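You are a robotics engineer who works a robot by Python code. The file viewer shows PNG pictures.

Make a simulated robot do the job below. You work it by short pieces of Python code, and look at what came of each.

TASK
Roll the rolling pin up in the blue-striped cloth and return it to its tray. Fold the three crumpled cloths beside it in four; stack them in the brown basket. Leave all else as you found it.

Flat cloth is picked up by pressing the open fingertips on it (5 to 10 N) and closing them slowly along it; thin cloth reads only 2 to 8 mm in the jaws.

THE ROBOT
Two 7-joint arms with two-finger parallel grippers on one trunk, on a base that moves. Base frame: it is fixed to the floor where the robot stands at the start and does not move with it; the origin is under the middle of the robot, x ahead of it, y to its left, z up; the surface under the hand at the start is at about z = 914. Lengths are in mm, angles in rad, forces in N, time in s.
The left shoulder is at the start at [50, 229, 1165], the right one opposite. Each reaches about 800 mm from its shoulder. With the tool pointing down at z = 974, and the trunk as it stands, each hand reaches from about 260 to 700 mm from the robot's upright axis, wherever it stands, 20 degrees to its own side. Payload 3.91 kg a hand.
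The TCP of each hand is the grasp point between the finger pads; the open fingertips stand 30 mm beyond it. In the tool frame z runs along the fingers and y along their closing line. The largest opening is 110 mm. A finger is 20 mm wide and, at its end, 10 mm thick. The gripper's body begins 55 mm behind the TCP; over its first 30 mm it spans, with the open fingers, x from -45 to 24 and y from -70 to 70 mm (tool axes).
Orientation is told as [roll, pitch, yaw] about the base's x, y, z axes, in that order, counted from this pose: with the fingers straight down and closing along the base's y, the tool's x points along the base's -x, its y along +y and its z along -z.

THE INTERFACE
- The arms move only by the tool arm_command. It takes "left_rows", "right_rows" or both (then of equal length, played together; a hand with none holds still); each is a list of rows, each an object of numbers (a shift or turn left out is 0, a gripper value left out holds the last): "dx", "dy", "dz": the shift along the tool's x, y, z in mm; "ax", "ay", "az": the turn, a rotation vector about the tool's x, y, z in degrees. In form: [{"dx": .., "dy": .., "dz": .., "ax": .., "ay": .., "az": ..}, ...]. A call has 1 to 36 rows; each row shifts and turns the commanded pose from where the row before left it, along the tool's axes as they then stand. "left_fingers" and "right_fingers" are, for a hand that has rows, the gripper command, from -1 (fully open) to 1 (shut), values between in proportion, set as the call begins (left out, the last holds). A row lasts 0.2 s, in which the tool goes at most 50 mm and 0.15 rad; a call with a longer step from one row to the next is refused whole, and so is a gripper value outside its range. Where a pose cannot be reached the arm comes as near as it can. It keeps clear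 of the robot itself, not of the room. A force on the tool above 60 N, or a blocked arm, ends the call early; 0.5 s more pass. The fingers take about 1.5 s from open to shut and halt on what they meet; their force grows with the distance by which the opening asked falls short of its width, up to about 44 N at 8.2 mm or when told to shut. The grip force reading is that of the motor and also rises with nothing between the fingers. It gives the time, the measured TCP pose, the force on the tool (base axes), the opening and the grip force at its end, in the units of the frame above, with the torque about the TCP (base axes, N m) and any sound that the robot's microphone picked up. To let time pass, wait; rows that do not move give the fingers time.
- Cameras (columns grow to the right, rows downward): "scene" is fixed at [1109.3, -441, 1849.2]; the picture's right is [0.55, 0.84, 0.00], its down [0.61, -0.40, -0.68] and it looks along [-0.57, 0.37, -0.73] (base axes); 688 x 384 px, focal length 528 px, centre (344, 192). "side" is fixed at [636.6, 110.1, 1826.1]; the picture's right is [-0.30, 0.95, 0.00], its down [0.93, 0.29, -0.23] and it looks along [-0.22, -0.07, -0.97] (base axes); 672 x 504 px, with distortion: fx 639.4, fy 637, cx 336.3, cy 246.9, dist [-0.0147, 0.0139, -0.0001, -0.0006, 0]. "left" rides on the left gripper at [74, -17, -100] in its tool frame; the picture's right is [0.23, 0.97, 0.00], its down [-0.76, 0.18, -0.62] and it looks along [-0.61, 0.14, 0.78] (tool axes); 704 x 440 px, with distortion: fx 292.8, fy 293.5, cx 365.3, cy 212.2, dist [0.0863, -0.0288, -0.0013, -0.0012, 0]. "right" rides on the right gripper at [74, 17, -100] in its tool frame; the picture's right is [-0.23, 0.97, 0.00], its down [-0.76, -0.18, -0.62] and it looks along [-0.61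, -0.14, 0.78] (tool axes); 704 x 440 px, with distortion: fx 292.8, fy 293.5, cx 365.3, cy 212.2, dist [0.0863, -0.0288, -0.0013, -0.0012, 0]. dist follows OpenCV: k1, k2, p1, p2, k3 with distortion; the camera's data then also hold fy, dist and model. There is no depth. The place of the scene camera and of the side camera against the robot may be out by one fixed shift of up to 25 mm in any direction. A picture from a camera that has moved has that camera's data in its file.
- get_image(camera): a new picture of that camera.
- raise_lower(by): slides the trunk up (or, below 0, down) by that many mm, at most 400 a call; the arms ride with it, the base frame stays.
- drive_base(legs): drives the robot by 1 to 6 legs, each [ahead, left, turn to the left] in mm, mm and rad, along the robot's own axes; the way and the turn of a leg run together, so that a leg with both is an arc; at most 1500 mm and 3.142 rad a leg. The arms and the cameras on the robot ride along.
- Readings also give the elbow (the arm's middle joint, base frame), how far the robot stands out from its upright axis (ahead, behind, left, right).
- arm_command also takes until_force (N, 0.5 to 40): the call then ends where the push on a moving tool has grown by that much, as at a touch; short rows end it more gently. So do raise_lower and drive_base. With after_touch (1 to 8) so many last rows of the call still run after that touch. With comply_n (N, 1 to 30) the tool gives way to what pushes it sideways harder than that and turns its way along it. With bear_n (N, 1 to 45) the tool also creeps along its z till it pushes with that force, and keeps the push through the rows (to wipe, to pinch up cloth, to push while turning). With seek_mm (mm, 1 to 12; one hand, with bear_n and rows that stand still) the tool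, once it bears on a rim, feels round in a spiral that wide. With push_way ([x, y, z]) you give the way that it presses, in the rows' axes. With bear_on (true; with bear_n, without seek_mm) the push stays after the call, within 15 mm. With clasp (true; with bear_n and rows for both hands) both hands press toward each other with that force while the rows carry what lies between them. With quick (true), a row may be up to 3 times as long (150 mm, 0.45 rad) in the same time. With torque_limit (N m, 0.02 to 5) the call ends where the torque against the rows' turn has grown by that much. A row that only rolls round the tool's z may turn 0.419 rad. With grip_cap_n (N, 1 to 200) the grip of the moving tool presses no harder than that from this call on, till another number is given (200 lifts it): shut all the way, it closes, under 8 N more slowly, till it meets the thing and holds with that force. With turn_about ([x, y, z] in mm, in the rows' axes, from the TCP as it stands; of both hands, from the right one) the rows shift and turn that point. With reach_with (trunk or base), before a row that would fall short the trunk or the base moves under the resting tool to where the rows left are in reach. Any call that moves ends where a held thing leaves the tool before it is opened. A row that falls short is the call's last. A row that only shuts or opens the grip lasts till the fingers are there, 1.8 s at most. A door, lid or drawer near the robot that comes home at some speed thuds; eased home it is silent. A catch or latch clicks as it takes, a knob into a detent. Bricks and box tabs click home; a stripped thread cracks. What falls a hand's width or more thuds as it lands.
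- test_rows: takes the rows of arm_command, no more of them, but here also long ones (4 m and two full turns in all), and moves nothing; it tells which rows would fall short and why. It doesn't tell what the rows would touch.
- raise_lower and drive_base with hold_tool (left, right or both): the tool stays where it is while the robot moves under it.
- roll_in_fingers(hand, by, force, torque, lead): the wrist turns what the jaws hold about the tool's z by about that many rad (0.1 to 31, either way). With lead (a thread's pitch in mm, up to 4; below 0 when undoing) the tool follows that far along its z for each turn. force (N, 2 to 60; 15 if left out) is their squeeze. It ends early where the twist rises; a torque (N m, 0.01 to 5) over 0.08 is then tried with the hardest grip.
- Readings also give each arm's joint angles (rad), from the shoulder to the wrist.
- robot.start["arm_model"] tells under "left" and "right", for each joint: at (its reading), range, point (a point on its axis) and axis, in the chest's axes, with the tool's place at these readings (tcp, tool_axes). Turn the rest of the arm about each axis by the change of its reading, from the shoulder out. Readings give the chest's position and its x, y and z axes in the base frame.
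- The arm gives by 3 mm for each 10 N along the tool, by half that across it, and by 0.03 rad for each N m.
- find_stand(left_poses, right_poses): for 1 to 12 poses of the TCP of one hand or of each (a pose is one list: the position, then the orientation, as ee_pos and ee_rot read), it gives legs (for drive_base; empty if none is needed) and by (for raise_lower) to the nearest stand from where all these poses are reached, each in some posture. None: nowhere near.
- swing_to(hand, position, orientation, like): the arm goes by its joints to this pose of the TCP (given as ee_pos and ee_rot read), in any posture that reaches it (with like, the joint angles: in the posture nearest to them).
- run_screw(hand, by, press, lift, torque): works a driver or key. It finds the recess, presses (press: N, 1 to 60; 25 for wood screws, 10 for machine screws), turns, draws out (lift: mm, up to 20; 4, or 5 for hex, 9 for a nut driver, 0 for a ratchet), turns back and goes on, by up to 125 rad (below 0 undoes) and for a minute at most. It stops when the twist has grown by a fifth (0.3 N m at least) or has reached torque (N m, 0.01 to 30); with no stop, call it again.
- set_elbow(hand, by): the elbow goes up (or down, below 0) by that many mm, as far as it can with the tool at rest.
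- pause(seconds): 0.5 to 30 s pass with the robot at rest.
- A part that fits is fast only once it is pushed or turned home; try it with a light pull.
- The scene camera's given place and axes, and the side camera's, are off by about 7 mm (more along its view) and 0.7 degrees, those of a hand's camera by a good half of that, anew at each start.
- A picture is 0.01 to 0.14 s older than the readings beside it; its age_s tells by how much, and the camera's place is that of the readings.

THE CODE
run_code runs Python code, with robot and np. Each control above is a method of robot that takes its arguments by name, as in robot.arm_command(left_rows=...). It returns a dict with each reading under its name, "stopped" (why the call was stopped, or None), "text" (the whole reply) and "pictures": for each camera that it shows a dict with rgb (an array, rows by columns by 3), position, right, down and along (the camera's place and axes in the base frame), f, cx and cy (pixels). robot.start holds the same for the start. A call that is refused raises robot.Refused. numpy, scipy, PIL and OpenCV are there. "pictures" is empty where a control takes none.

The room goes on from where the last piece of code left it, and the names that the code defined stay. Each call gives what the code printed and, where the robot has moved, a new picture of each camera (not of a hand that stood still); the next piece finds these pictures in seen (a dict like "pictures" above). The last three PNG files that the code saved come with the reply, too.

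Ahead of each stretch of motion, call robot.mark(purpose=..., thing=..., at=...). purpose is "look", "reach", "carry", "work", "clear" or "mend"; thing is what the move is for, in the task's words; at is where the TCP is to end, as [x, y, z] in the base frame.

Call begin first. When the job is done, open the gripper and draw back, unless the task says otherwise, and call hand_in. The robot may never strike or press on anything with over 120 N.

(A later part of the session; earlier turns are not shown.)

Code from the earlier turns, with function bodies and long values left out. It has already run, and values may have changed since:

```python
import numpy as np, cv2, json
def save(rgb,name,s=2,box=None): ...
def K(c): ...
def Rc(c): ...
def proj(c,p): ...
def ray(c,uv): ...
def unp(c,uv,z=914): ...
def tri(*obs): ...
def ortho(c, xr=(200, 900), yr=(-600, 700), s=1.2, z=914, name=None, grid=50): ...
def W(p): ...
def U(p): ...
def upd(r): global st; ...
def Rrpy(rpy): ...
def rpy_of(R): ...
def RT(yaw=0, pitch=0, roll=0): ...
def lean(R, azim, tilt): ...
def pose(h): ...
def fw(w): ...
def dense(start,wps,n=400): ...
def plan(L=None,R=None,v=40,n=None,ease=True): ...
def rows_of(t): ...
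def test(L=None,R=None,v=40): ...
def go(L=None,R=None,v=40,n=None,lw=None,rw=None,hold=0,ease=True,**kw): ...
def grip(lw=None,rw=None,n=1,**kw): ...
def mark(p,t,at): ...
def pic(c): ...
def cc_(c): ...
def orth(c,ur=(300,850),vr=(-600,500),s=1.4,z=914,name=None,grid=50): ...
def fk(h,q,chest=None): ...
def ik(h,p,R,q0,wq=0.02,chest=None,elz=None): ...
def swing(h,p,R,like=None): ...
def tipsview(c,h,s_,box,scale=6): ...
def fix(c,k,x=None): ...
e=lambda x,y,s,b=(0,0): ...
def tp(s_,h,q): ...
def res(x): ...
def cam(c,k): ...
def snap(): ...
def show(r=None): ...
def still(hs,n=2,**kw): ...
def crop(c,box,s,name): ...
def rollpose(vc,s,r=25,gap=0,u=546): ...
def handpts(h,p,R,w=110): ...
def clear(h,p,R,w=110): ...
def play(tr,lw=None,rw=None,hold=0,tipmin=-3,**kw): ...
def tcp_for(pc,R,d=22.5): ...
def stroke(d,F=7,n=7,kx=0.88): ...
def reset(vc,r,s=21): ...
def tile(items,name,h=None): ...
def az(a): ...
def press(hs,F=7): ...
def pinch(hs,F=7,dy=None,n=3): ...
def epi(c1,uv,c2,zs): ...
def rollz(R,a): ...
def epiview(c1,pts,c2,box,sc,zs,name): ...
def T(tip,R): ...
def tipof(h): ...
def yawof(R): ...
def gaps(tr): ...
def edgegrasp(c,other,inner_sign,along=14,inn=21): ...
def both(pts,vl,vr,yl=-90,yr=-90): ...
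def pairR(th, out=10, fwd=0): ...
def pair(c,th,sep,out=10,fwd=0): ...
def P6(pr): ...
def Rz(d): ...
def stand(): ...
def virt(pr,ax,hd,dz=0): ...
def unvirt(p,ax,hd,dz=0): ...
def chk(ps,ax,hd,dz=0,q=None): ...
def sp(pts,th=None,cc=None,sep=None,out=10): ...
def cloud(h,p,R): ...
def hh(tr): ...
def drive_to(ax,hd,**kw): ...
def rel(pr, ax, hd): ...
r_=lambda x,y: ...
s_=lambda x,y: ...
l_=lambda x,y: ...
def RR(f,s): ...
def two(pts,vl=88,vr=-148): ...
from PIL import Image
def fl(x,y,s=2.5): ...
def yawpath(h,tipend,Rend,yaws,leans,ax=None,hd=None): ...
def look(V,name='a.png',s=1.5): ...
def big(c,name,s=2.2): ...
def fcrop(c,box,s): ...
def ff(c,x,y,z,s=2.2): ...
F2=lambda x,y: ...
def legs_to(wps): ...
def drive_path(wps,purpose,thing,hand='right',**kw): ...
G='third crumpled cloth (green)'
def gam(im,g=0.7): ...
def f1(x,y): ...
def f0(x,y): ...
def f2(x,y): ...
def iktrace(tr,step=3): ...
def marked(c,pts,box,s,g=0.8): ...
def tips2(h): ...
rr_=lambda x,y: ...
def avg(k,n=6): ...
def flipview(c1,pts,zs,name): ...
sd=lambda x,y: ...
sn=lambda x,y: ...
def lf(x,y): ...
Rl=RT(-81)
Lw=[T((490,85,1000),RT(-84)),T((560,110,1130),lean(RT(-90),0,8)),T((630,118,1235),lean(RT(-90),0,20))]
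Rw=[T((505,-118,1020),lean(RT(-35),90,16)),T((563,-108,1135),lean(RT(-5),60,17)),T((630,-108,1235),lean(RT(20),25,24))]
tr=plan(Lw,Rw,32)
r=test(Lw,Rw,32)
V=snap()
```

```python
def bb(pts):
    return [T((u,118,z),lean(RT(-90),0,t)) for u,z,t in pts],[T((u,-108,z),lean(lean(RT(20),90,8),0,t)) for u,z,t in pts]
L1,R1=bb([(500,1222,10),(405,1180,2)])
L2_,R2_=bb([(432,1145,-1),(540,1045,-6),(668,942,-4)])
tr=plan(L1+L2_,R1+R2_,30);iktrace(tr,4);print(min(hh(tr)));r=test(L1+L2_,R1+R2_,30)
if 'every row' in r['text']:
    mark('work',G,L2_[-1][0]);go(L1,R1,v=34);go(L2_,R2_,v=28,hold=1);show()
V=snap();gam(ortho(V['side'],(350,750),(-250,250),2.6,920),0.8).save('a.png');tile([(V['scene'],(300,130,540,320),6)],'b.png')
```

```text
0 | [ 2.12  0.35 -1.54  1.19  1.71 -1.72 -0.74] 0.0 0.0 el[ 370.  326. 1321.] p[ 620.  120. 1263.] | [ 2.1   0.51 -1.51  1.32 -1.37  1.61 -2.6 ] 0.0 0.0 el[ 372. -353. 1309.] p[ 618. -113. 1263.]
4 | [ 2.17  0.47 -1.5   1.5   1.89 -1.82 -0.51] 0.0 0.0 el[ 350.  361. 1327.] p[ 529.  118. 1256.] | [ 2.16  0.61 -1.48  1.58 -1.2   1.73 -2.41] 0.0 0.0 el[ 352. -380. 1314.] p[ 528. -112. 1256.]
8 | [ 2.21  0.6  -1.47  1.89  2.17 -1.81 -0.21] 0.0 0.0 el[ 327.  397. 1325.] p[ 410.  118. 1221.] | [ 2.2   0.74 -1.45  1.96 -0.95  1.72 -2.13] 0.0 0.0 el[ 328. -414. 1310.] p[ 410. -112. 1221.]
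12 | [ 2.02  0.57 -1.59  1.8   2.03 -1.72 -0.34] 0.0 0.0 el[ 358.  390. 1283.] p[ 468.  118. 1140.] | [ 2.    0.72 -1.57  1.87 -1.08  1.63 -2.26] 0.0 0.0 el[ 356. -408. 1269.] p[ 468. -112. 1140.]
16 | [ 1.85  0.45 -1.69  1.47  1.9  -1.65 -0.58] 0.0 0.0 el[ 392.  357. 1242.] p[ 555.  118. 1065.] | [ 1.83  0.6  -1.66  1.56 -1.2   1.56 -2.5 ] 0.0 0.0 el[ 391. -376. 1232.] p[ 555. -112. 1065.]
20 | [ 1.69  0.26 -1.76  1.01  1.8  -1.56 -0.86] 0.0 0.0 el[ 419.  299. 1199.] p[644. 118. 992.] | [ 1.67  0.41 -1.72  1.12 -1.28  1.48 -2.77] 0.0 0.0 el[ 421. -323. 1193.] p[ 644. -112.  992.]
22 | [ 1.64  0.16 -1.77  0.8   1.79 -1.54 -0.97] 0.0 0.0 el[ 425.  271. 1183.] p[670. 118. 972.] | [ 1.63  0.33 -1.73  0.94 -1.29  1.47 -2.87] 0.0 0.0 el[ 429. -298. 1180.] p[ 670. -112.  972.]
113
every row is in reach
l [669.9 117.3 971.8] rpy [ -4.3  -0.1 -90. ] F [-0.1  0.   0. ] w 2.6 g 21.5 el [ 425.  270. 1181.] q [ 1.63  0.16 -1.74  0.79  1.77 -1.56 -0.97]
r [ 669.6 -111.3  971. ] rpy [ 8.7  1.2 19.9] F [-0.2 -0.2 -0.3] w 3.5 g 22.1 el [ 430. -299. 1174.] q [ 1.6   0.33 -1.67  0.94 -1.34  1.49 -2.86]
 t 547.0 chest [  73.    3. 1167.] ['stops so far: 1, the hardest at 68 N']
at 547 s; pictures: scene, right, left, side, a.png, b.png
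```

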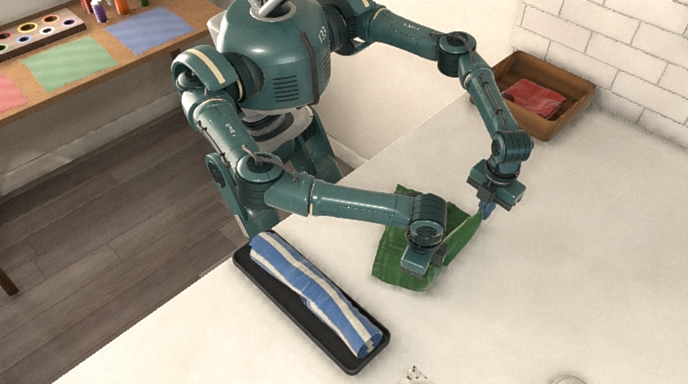

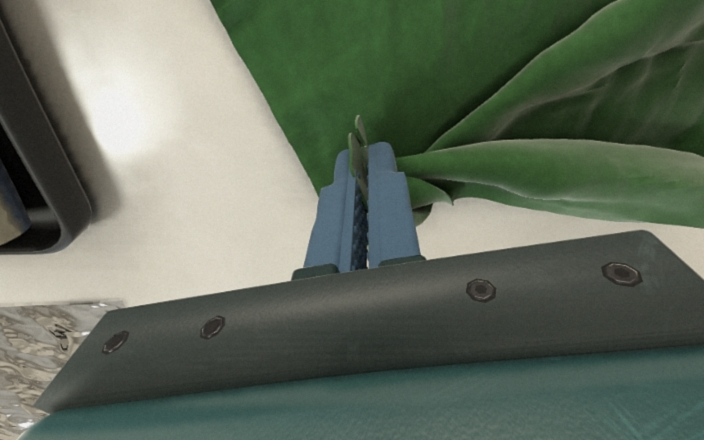

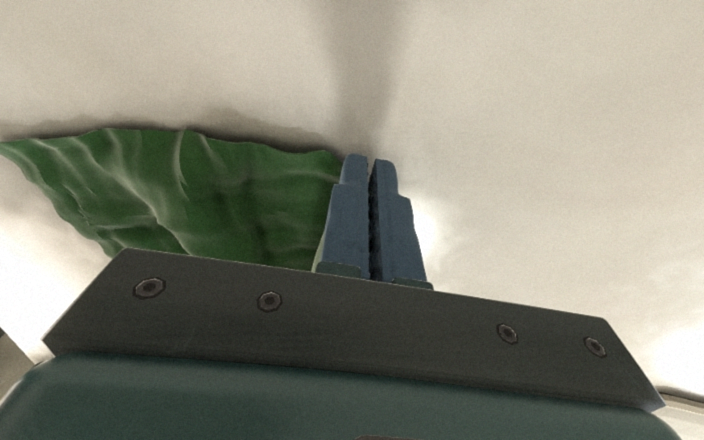

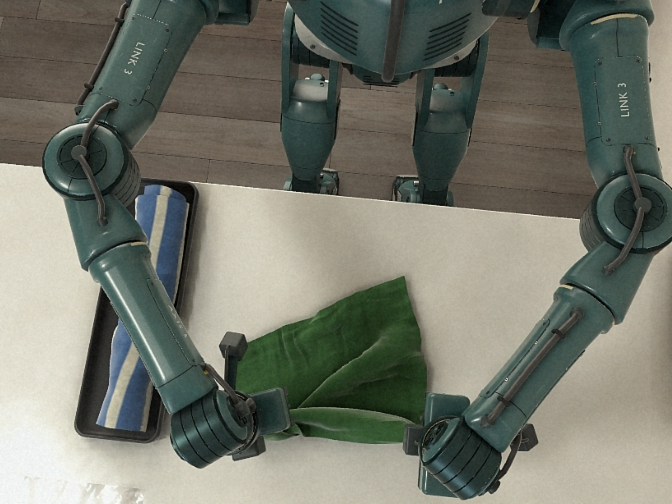

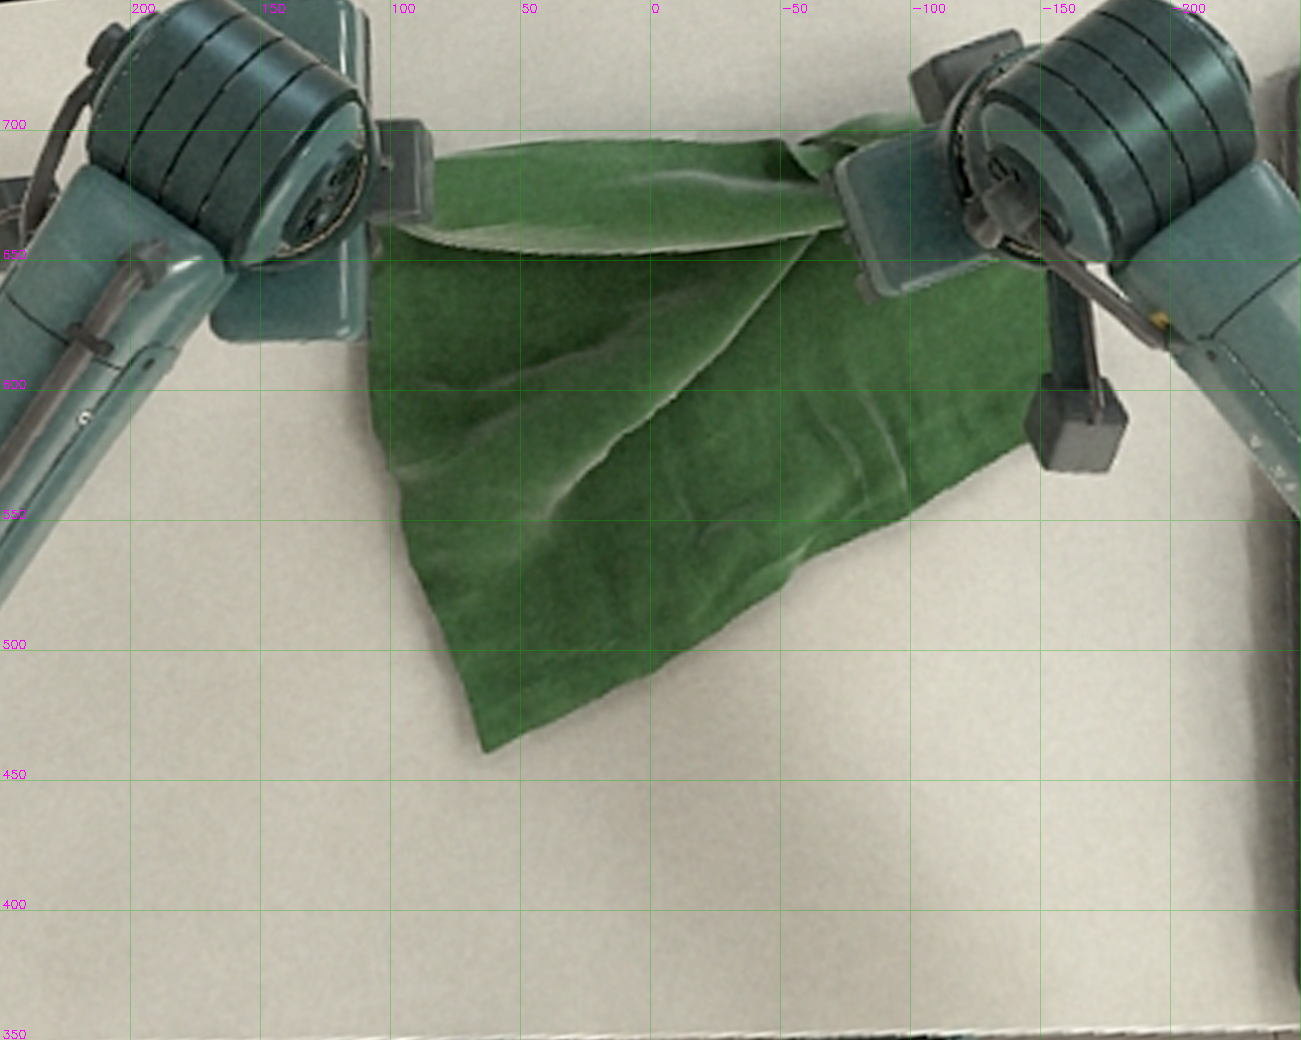

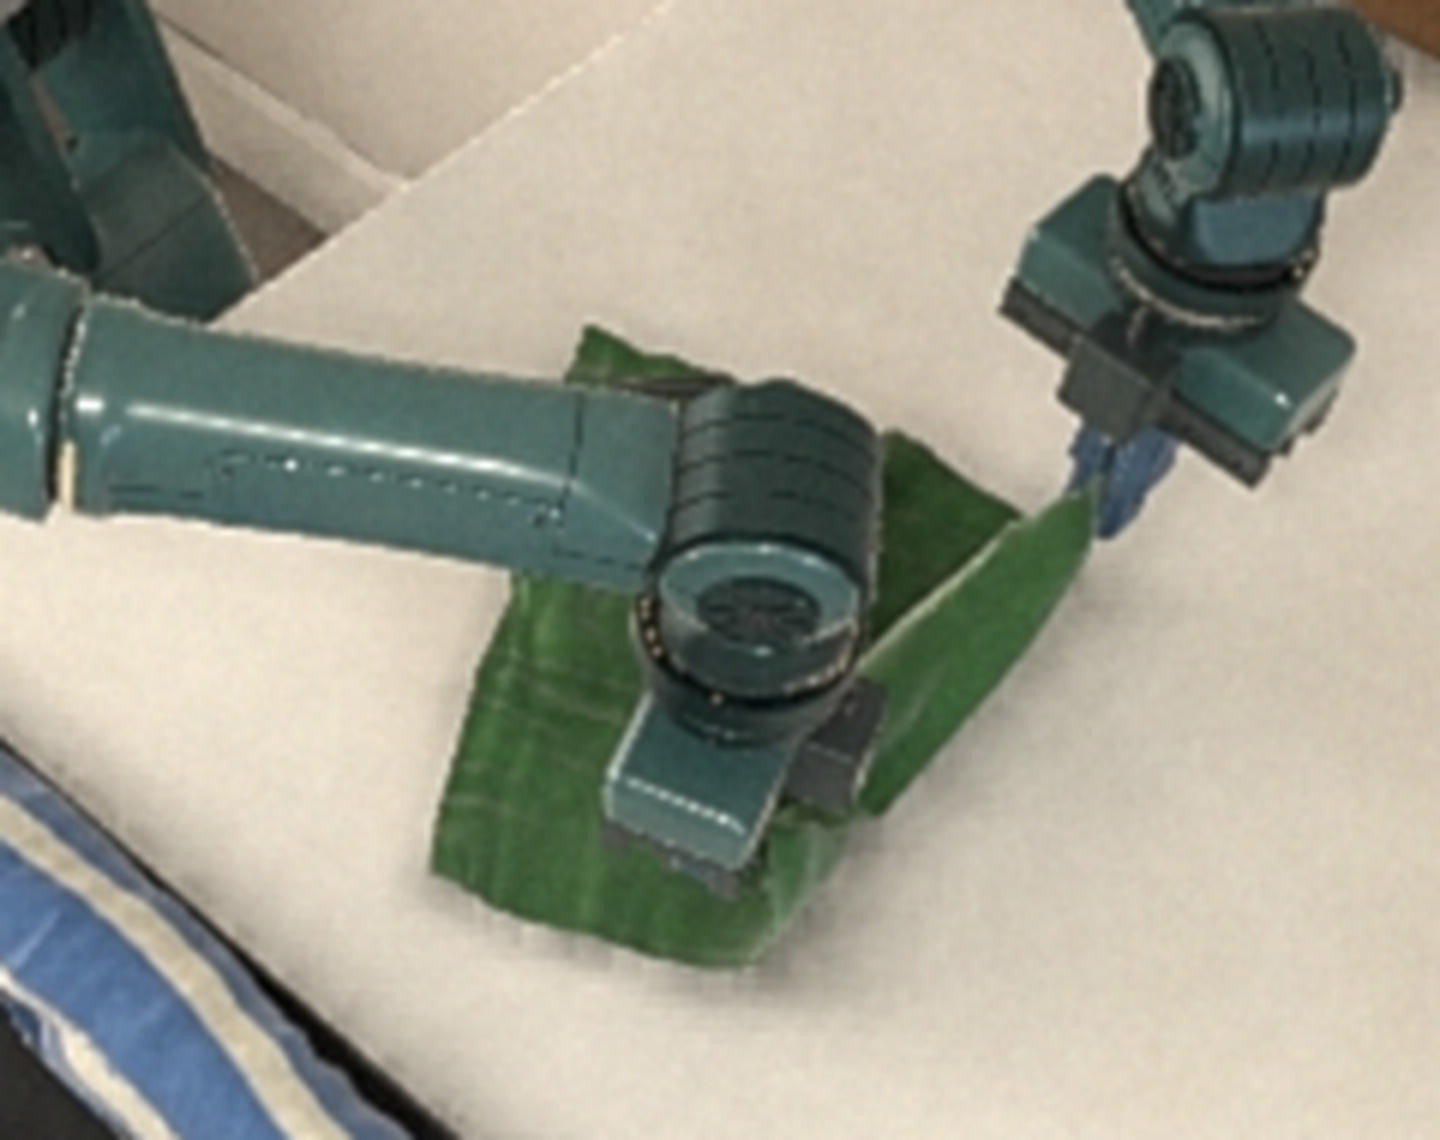

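```python
Cc=unp(V['side'],[(404.5,275.5)],918)[0];Bc=unp(V['scene'],[e(432,868,6,(300,130))],918)[0];print(Cc,Bc,np.linalg.norm(Cc-Bc))
gl,n1=edgegrasp(Cc,Bc,1,15,20);gr,n2=edgegrasp(Bc,Cc,-1,15,20);print(gl,n1,gr,n2)
yw=np.degrees(np.arctan2(*(Bc-Cc)[1::-1]));print(yw)
mark('clear',G,pose('left')[0]+[0,0,50]);grip(lw=32,rw=32)
Lw=[T((664,124,985),RT(-88)),T((570,95,1005),RT(-75)),T((gl[0],gl[1],975),RT(yw))]
Rw=[T((664,-112,1000),lean(RT(15),90,5)),T((640,-125,1010),RT(-25)),T((gr[0],gr[1],975),RT(yw))]
tr=plan(Lw,Rw,36);print(hh(tr))
mark('reach',G,Lw[-1][0]);play(tr,hold=1);show()
V=snap()
a=gam(ortho(V['left'],(420,540),(0,120),6,917,grid=10),0.75);b=gam(ortho(V['right'],(540,660),(-210,-90),6,917,grid=10),0.75)
Image.fromarray(np.hstack([a,b])).save('a.png');tile([(V['scene'],(300,130,540,320),6)],'b.png');gam(ortho(V['side'],(350,790),(-250,250),2.4,920),0.8).save('c.png')
```

```text
[459.7793876   65.15851875 918.        ] [ 598.126023   -168.06108222  918.        ] 271.16632129358555
[484.63347537  62.46142383   0.        ] [0.86006109 0.51019107 0.        ] [ 607.67437869 -144.95634454    0.        ] [ 0.86006109  0.51019107 -0.        ]
-59.32344239514943
[112, 115, 119, 122, 127, 123, 118, 114, 107, 98, 91, 85, 82, 82, 84, 87, 89]
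l [ 484.8   62.3 1005. ] rpy [  0.2  -0.1 -59.5] F [-0.1  0.2  0. ] w 31.6 g 0.1 el [ 397.  347. 1238.] q [ 1.83  0.42 -1.78  1.82  1.78 -1.41  0.3 ]
r [ 607.6 -144.8 1004.7] rpy [  0.1   0.  -59.3] F [ 0.1 -0.2 -0.1] w 31.5 g 0.2 el [ 401. -363. 1222.] q [ 1.79  0.54 -1.82  1.43 -1.36  1.46 -1.23]
 t 551.7 chest [  73.    3. 1167.] ['stops so far: 1, the hardest at 68 N']
at 552 s; pictures: scene, right, left, side, a.png, b.png, c.png
```

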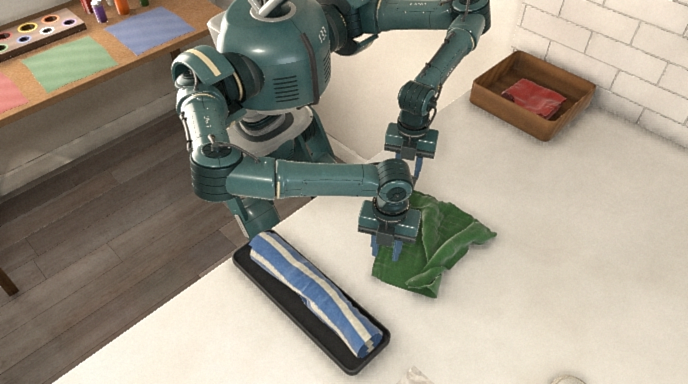

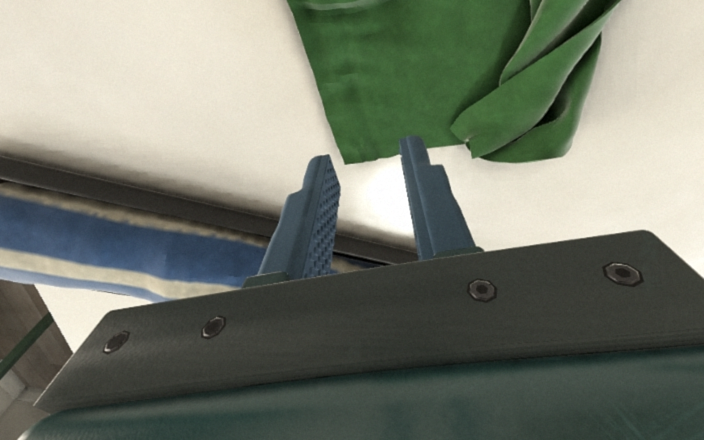

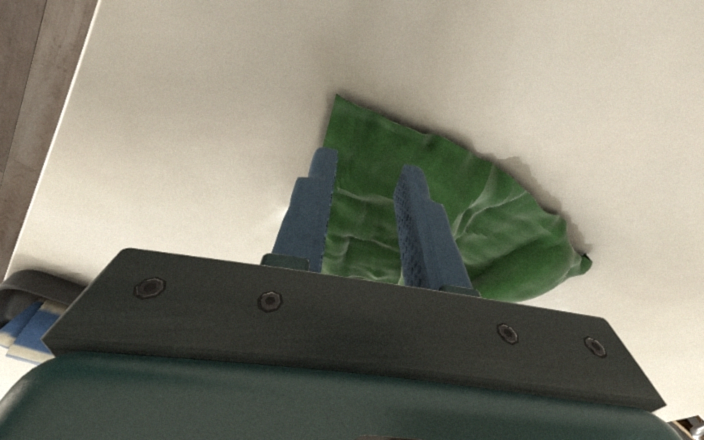

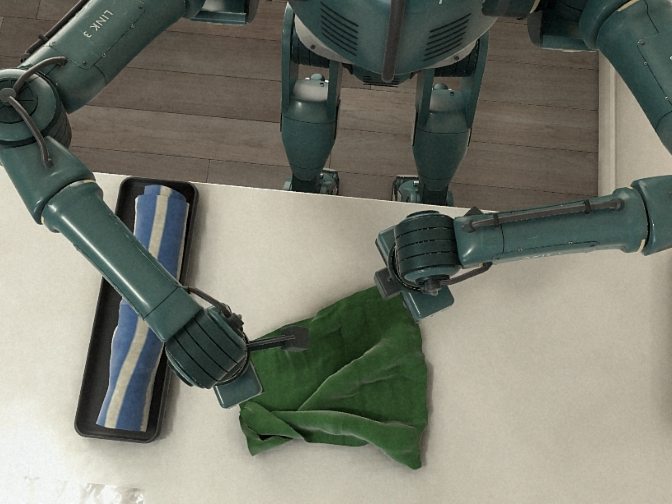

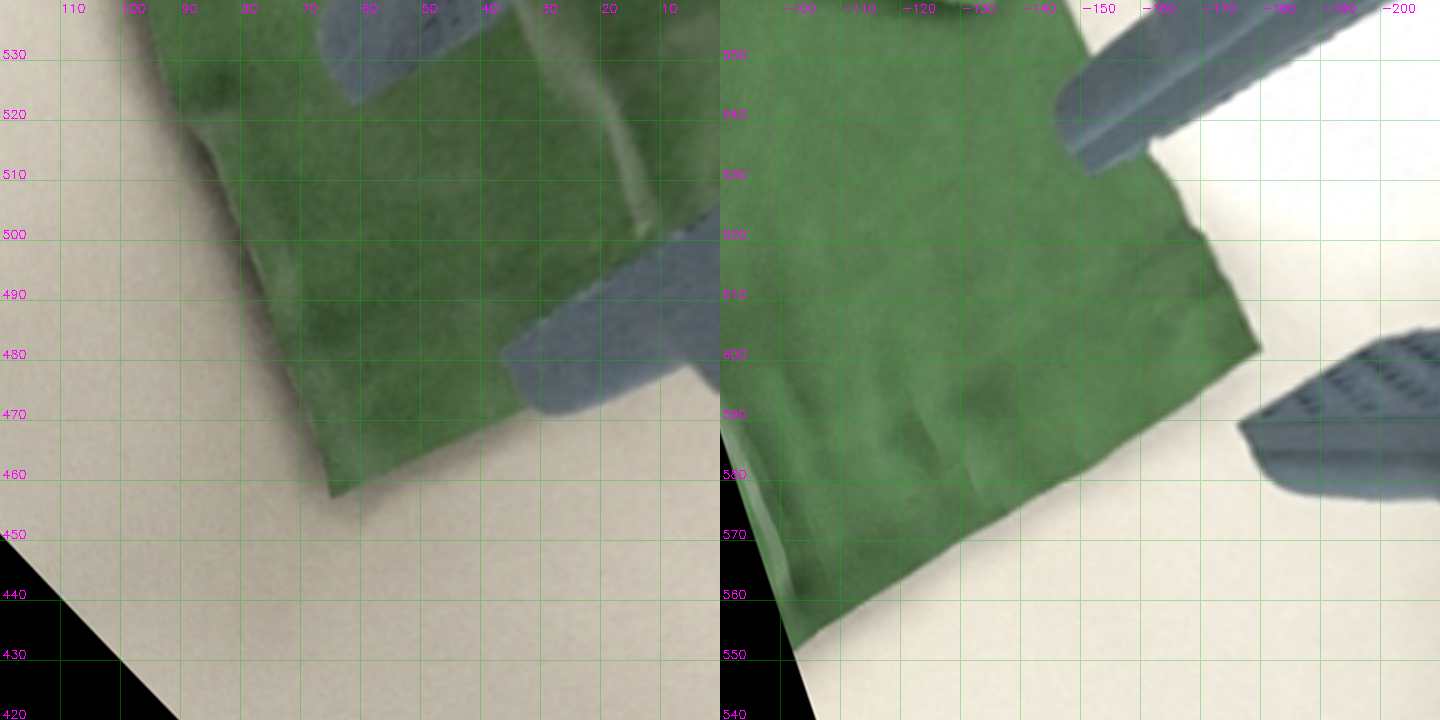

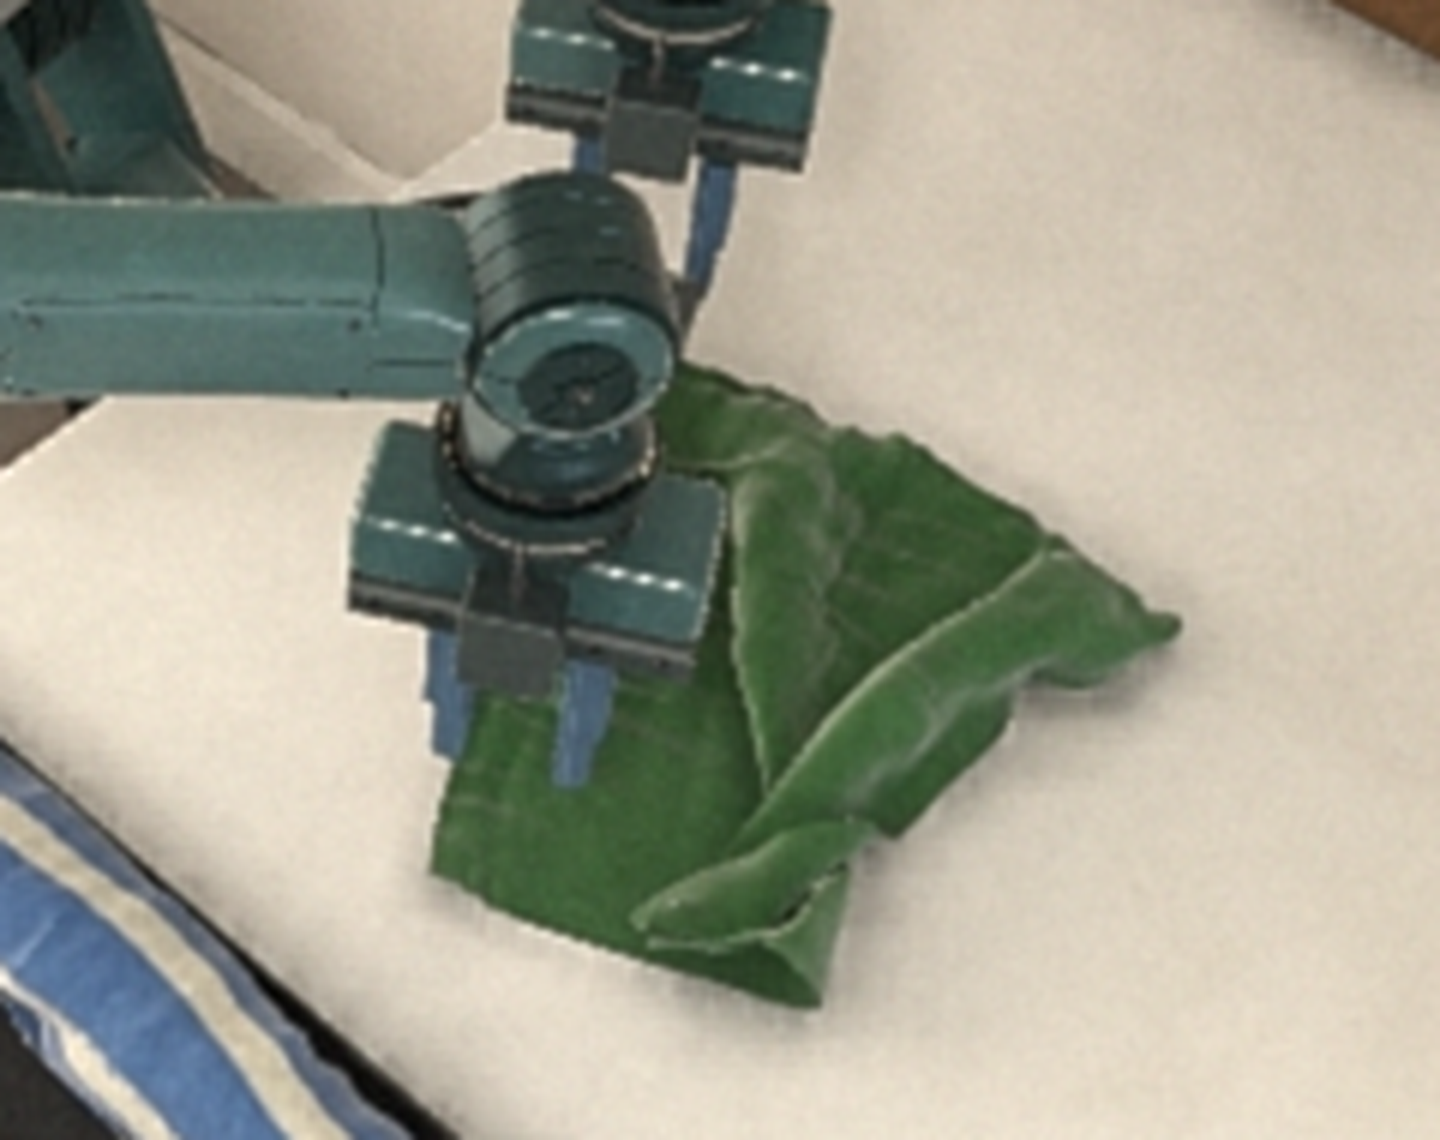

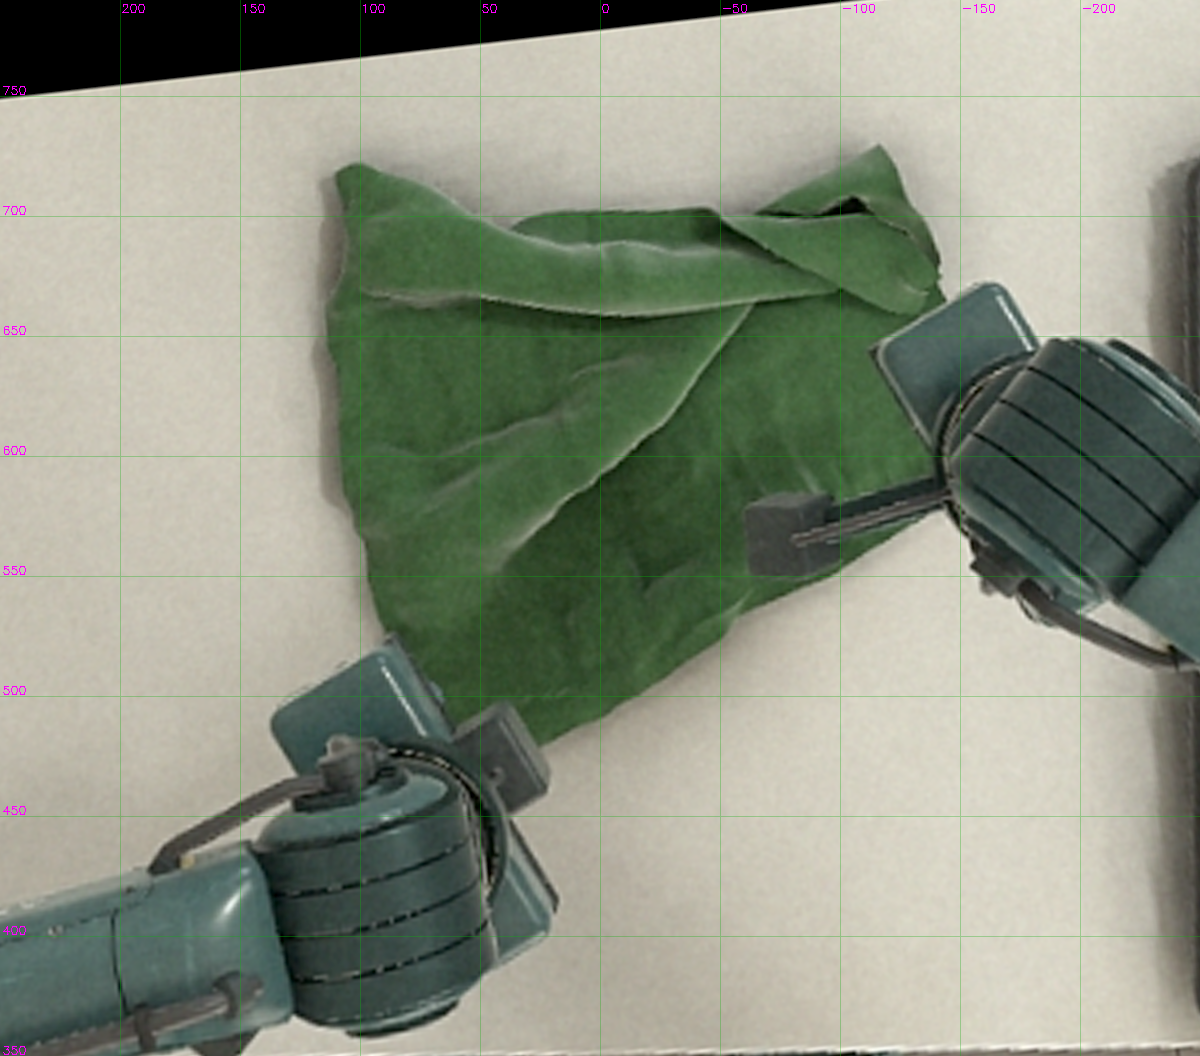

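```python
gl=np.r_[458,65.5,0]+15*az(-65)+21.5*az(25);gr=np.r_[600,-176.5,0]+15*az(122)+21.5*az(32)
Lw=[T((gl[0],gl[1],920),RT(-65))];Rw=[T((gr[0],gr[1],920),RT(-58))]
mark('reach',G,Lw[-1][0]);go(Lw,Rw,n=4)
mark('work',G,Lw[-1][0]);pinch(['left','right'],7)
print(np.linalg.norm(tipof('left')-tipof('right')))
V=snap();tile([(V['left'],(270,90,460,280),4),(V['right'],(270,90,460,280),4)],'a.png')
```

```text
l [483.5  61.5 945.1] rpy [  0.1   0.  -65. ] F [0.6 1.3 6.6] w 31.6 g 0.1 el [ 406.  341. 1209.] q [ 1.74  0.4  -1.86  1.82  1.66 -1.32  0.23]
r [ 610.  -152.4  944.7] rpy [  0.4  -0.2 -58.2] F [-1.  -1.3  7.3] w 31.5 g 0.1 el [ 405. -364. 1192.] q [ 1.69  0.55 -1.85  1.42 -1.44  1.36 -1.26]
 t 554.3 chest [  72.    3. 1166.] ['stops so far: 1, the hardest at 68 N']
l [483.4  60.8 945.1] rpy [ -0.1  -0.1 -64.9] F [-1.  -0.2  8.5] w 2.5 g 22.8 el [ 406.  341. 1208.] q [ 1.73  0.4  -1.86  1.82  1.67 -1.32  0.23]
r [ 610.5 -151.5  944.7] rpy [  0.5   0.  -58. ] F [1.1 0.3 6.5] w 2.5 g 22.7 el [ 405. -364. 1192.] q [ 1.68  0.55 -1.85  1.42 -1.44  1.36 -1.26]
 t 556.9 chest [  72.    3. 1166.] ['stops so far: 1, the hardest at 68 N']
247.30441285909342
at 557 s; pictures: scene, right, left, side, a.png
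```

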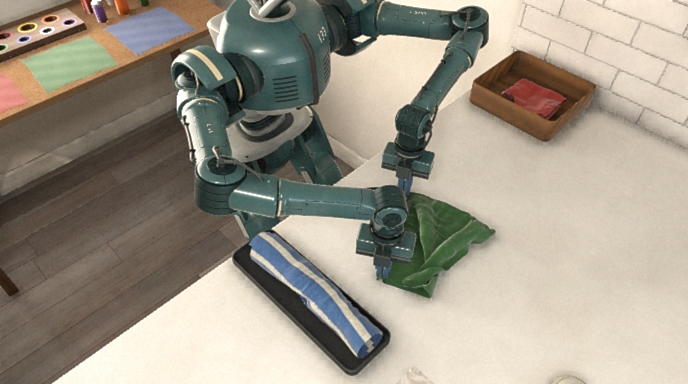

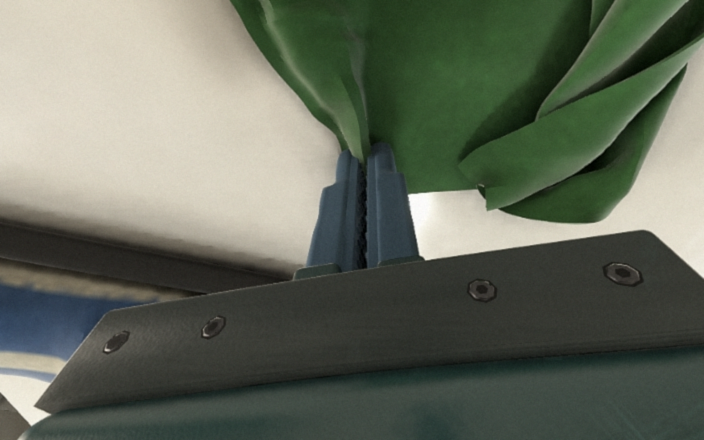

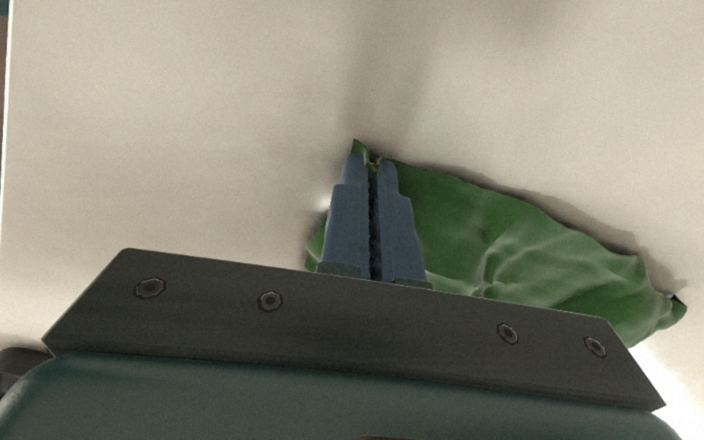

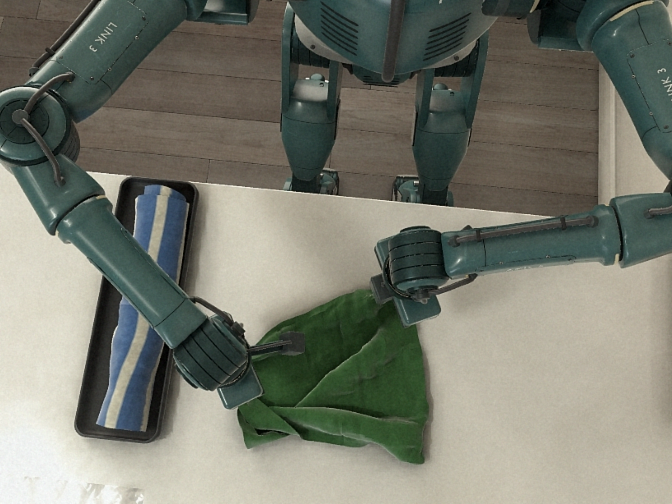

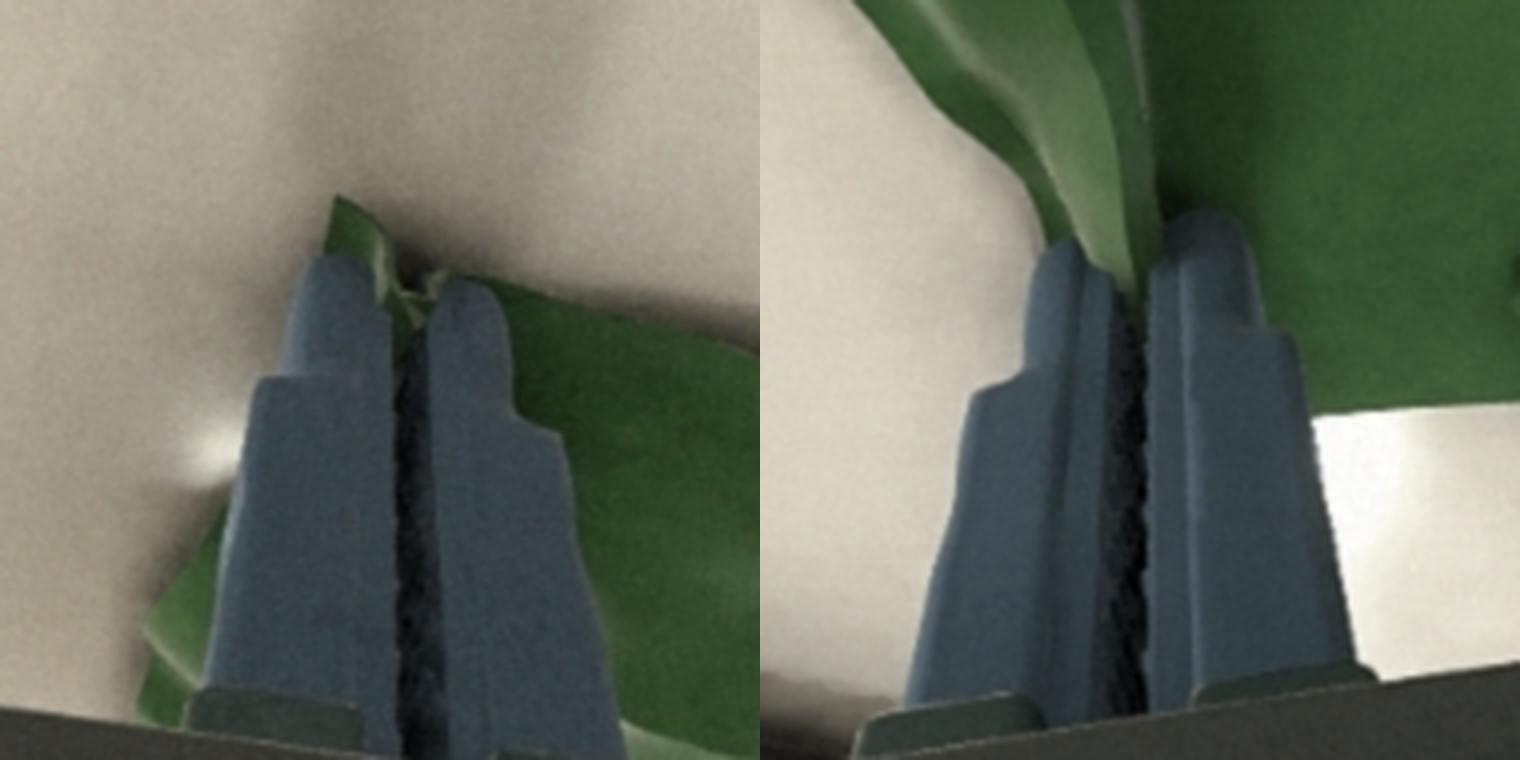

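```python
def two2(c,yaw,sep,t=0,dl=0,dr=0):
    d=az(yaw)*sep/2;c=np.array(c,float)
    return T(c-d,lean(RT(yaw+dl),yaw+90,t)),T(c+d,lean(RT(yaw+dr),yaw+90,t))
c0=(tipof('left')+tipof('right'))/2;print(c0)
ps=[two2((c0[0]+6,c0[1]+4,985),-62,246,0,-4,1),two2((560,-15,1110),-76,247,4,-2,0),two2((520,20,1240),-90,248,10)]
Lw=[p[0] for p in ps];Rw=[p[1] for p in ps]
tr=plan(Lw,Rw,32);print(gaps(tr),min(hh(tr)));r=test(Lw,Rw,32)
if 'every row' in r['text']:
    mark('work',G,Lw[-1][0]);play(tr,hold=2);show()
V=snap();tile([(V['scene'],(330,20,540,250),4),(V['side'],(190,190,520,400),3)],'a.png')
```

```text
[547.03400498 -45.35693893 914.90054   ]
[247, 247, 246, 246, 246, 245, 245, 245, 247, 248, 248, 248, 248, 248, 248] 93
every row is in reach
l [ 515.   143.5 1266.9] rpy [ 10.1   0.2 -90.3] F [-0.1  0.   0. ] w 2.5 g 22.9 el [ 330.  378. 1342.] q [ 2.25  0.53 -1.59  1.51  2.   -1.83 -0.57]
r [ 516.9 -104.2 1266.2] rpy [  9.3   0.  -89.9] F [-0.1  0.1 -0.3] w 2.5 g 22.6 el [ 345. -349. 1352.] q [ 2.28  0.49 -1.64  1.5  -1.1   1.8  -0.51]
 t 560.4 chest [  73.    3. 1167.] ['stops so far: 1, the hardest at 68 N']
at 562 s; pictures: scene, right, left, side, a.png
```

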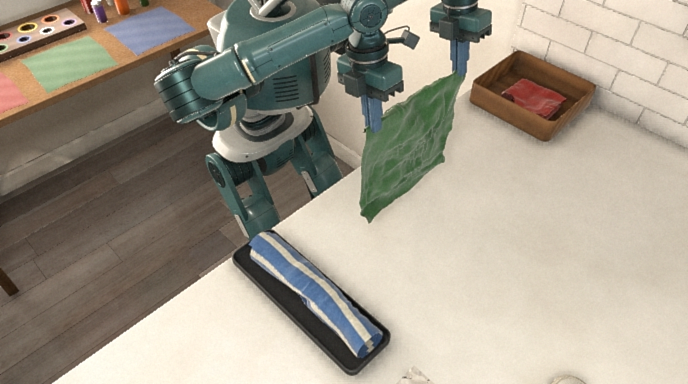

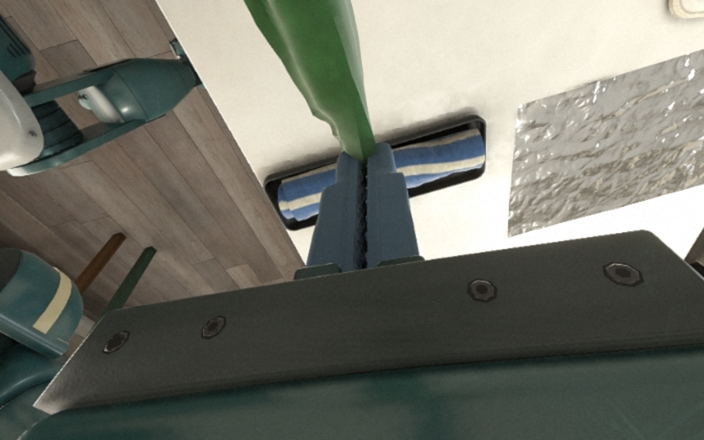

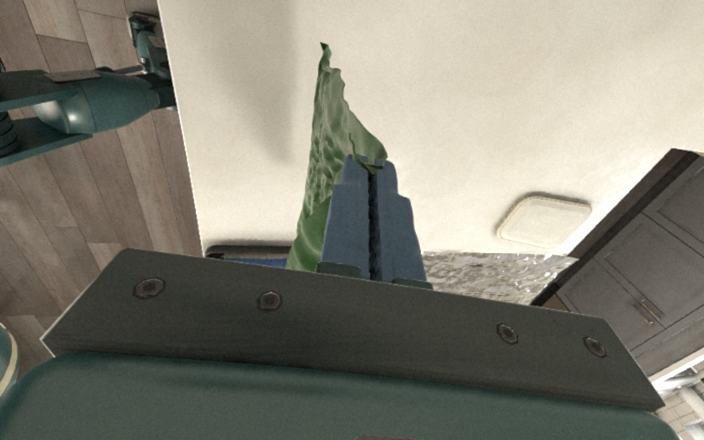

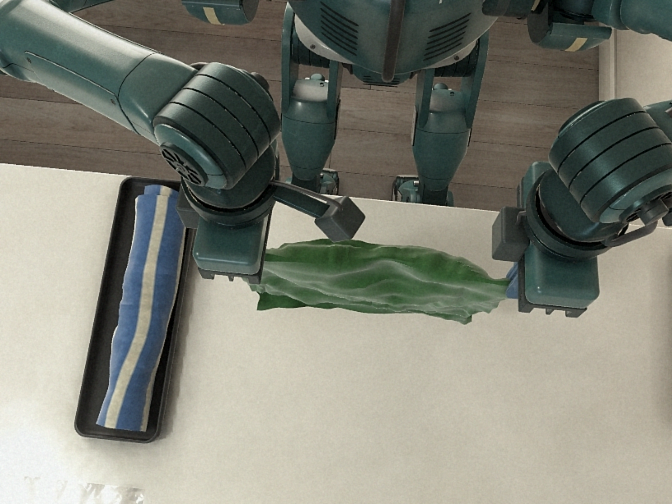

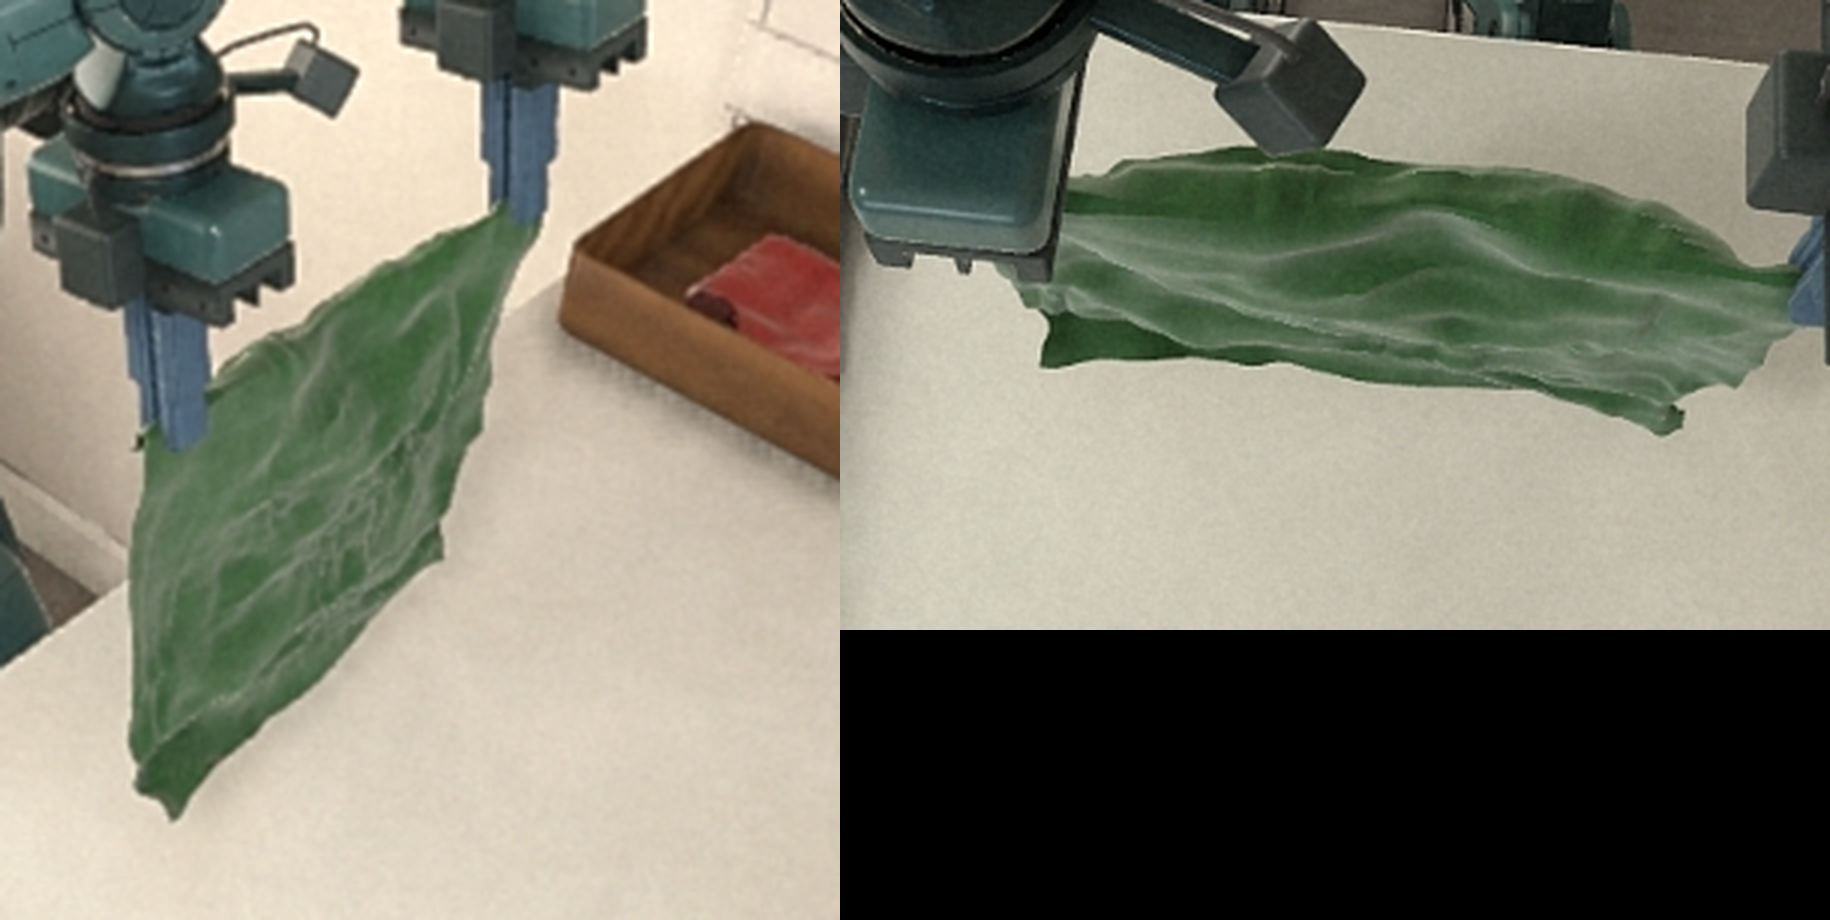

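```python
V=snap()
tile([(V['scene'],(345,130,465,240),7),(V['side'],(240,220,500,350),4)],'a.png');gam(Image.fromarray(V['left']['rgb']).crop((270,20,420,280)).resize((600,1040),Image.BICUBIC)).save('b.png')
def gmask(im):
    im=im.astype(int);return (im[...,1]>im[...,0]+8)&(im[...,1]>im[...,2]+14)
for k in('scene','side'):
    V_=[cam(pic(k),k) for i in range(3)]
    print(k,[np.argwhere(gmask(x['rgb'][(100 if k=='scene' else 240):, 240:520])).max(0) for x in V_])
```

```text
scene [array([123, 213]), array([123, 214]), array([123, 214])]
side [array([ 84, 268]), array([ 84, 268]), array([ 85, 268])]
at 563 s; pictures: a.png, b.png
```

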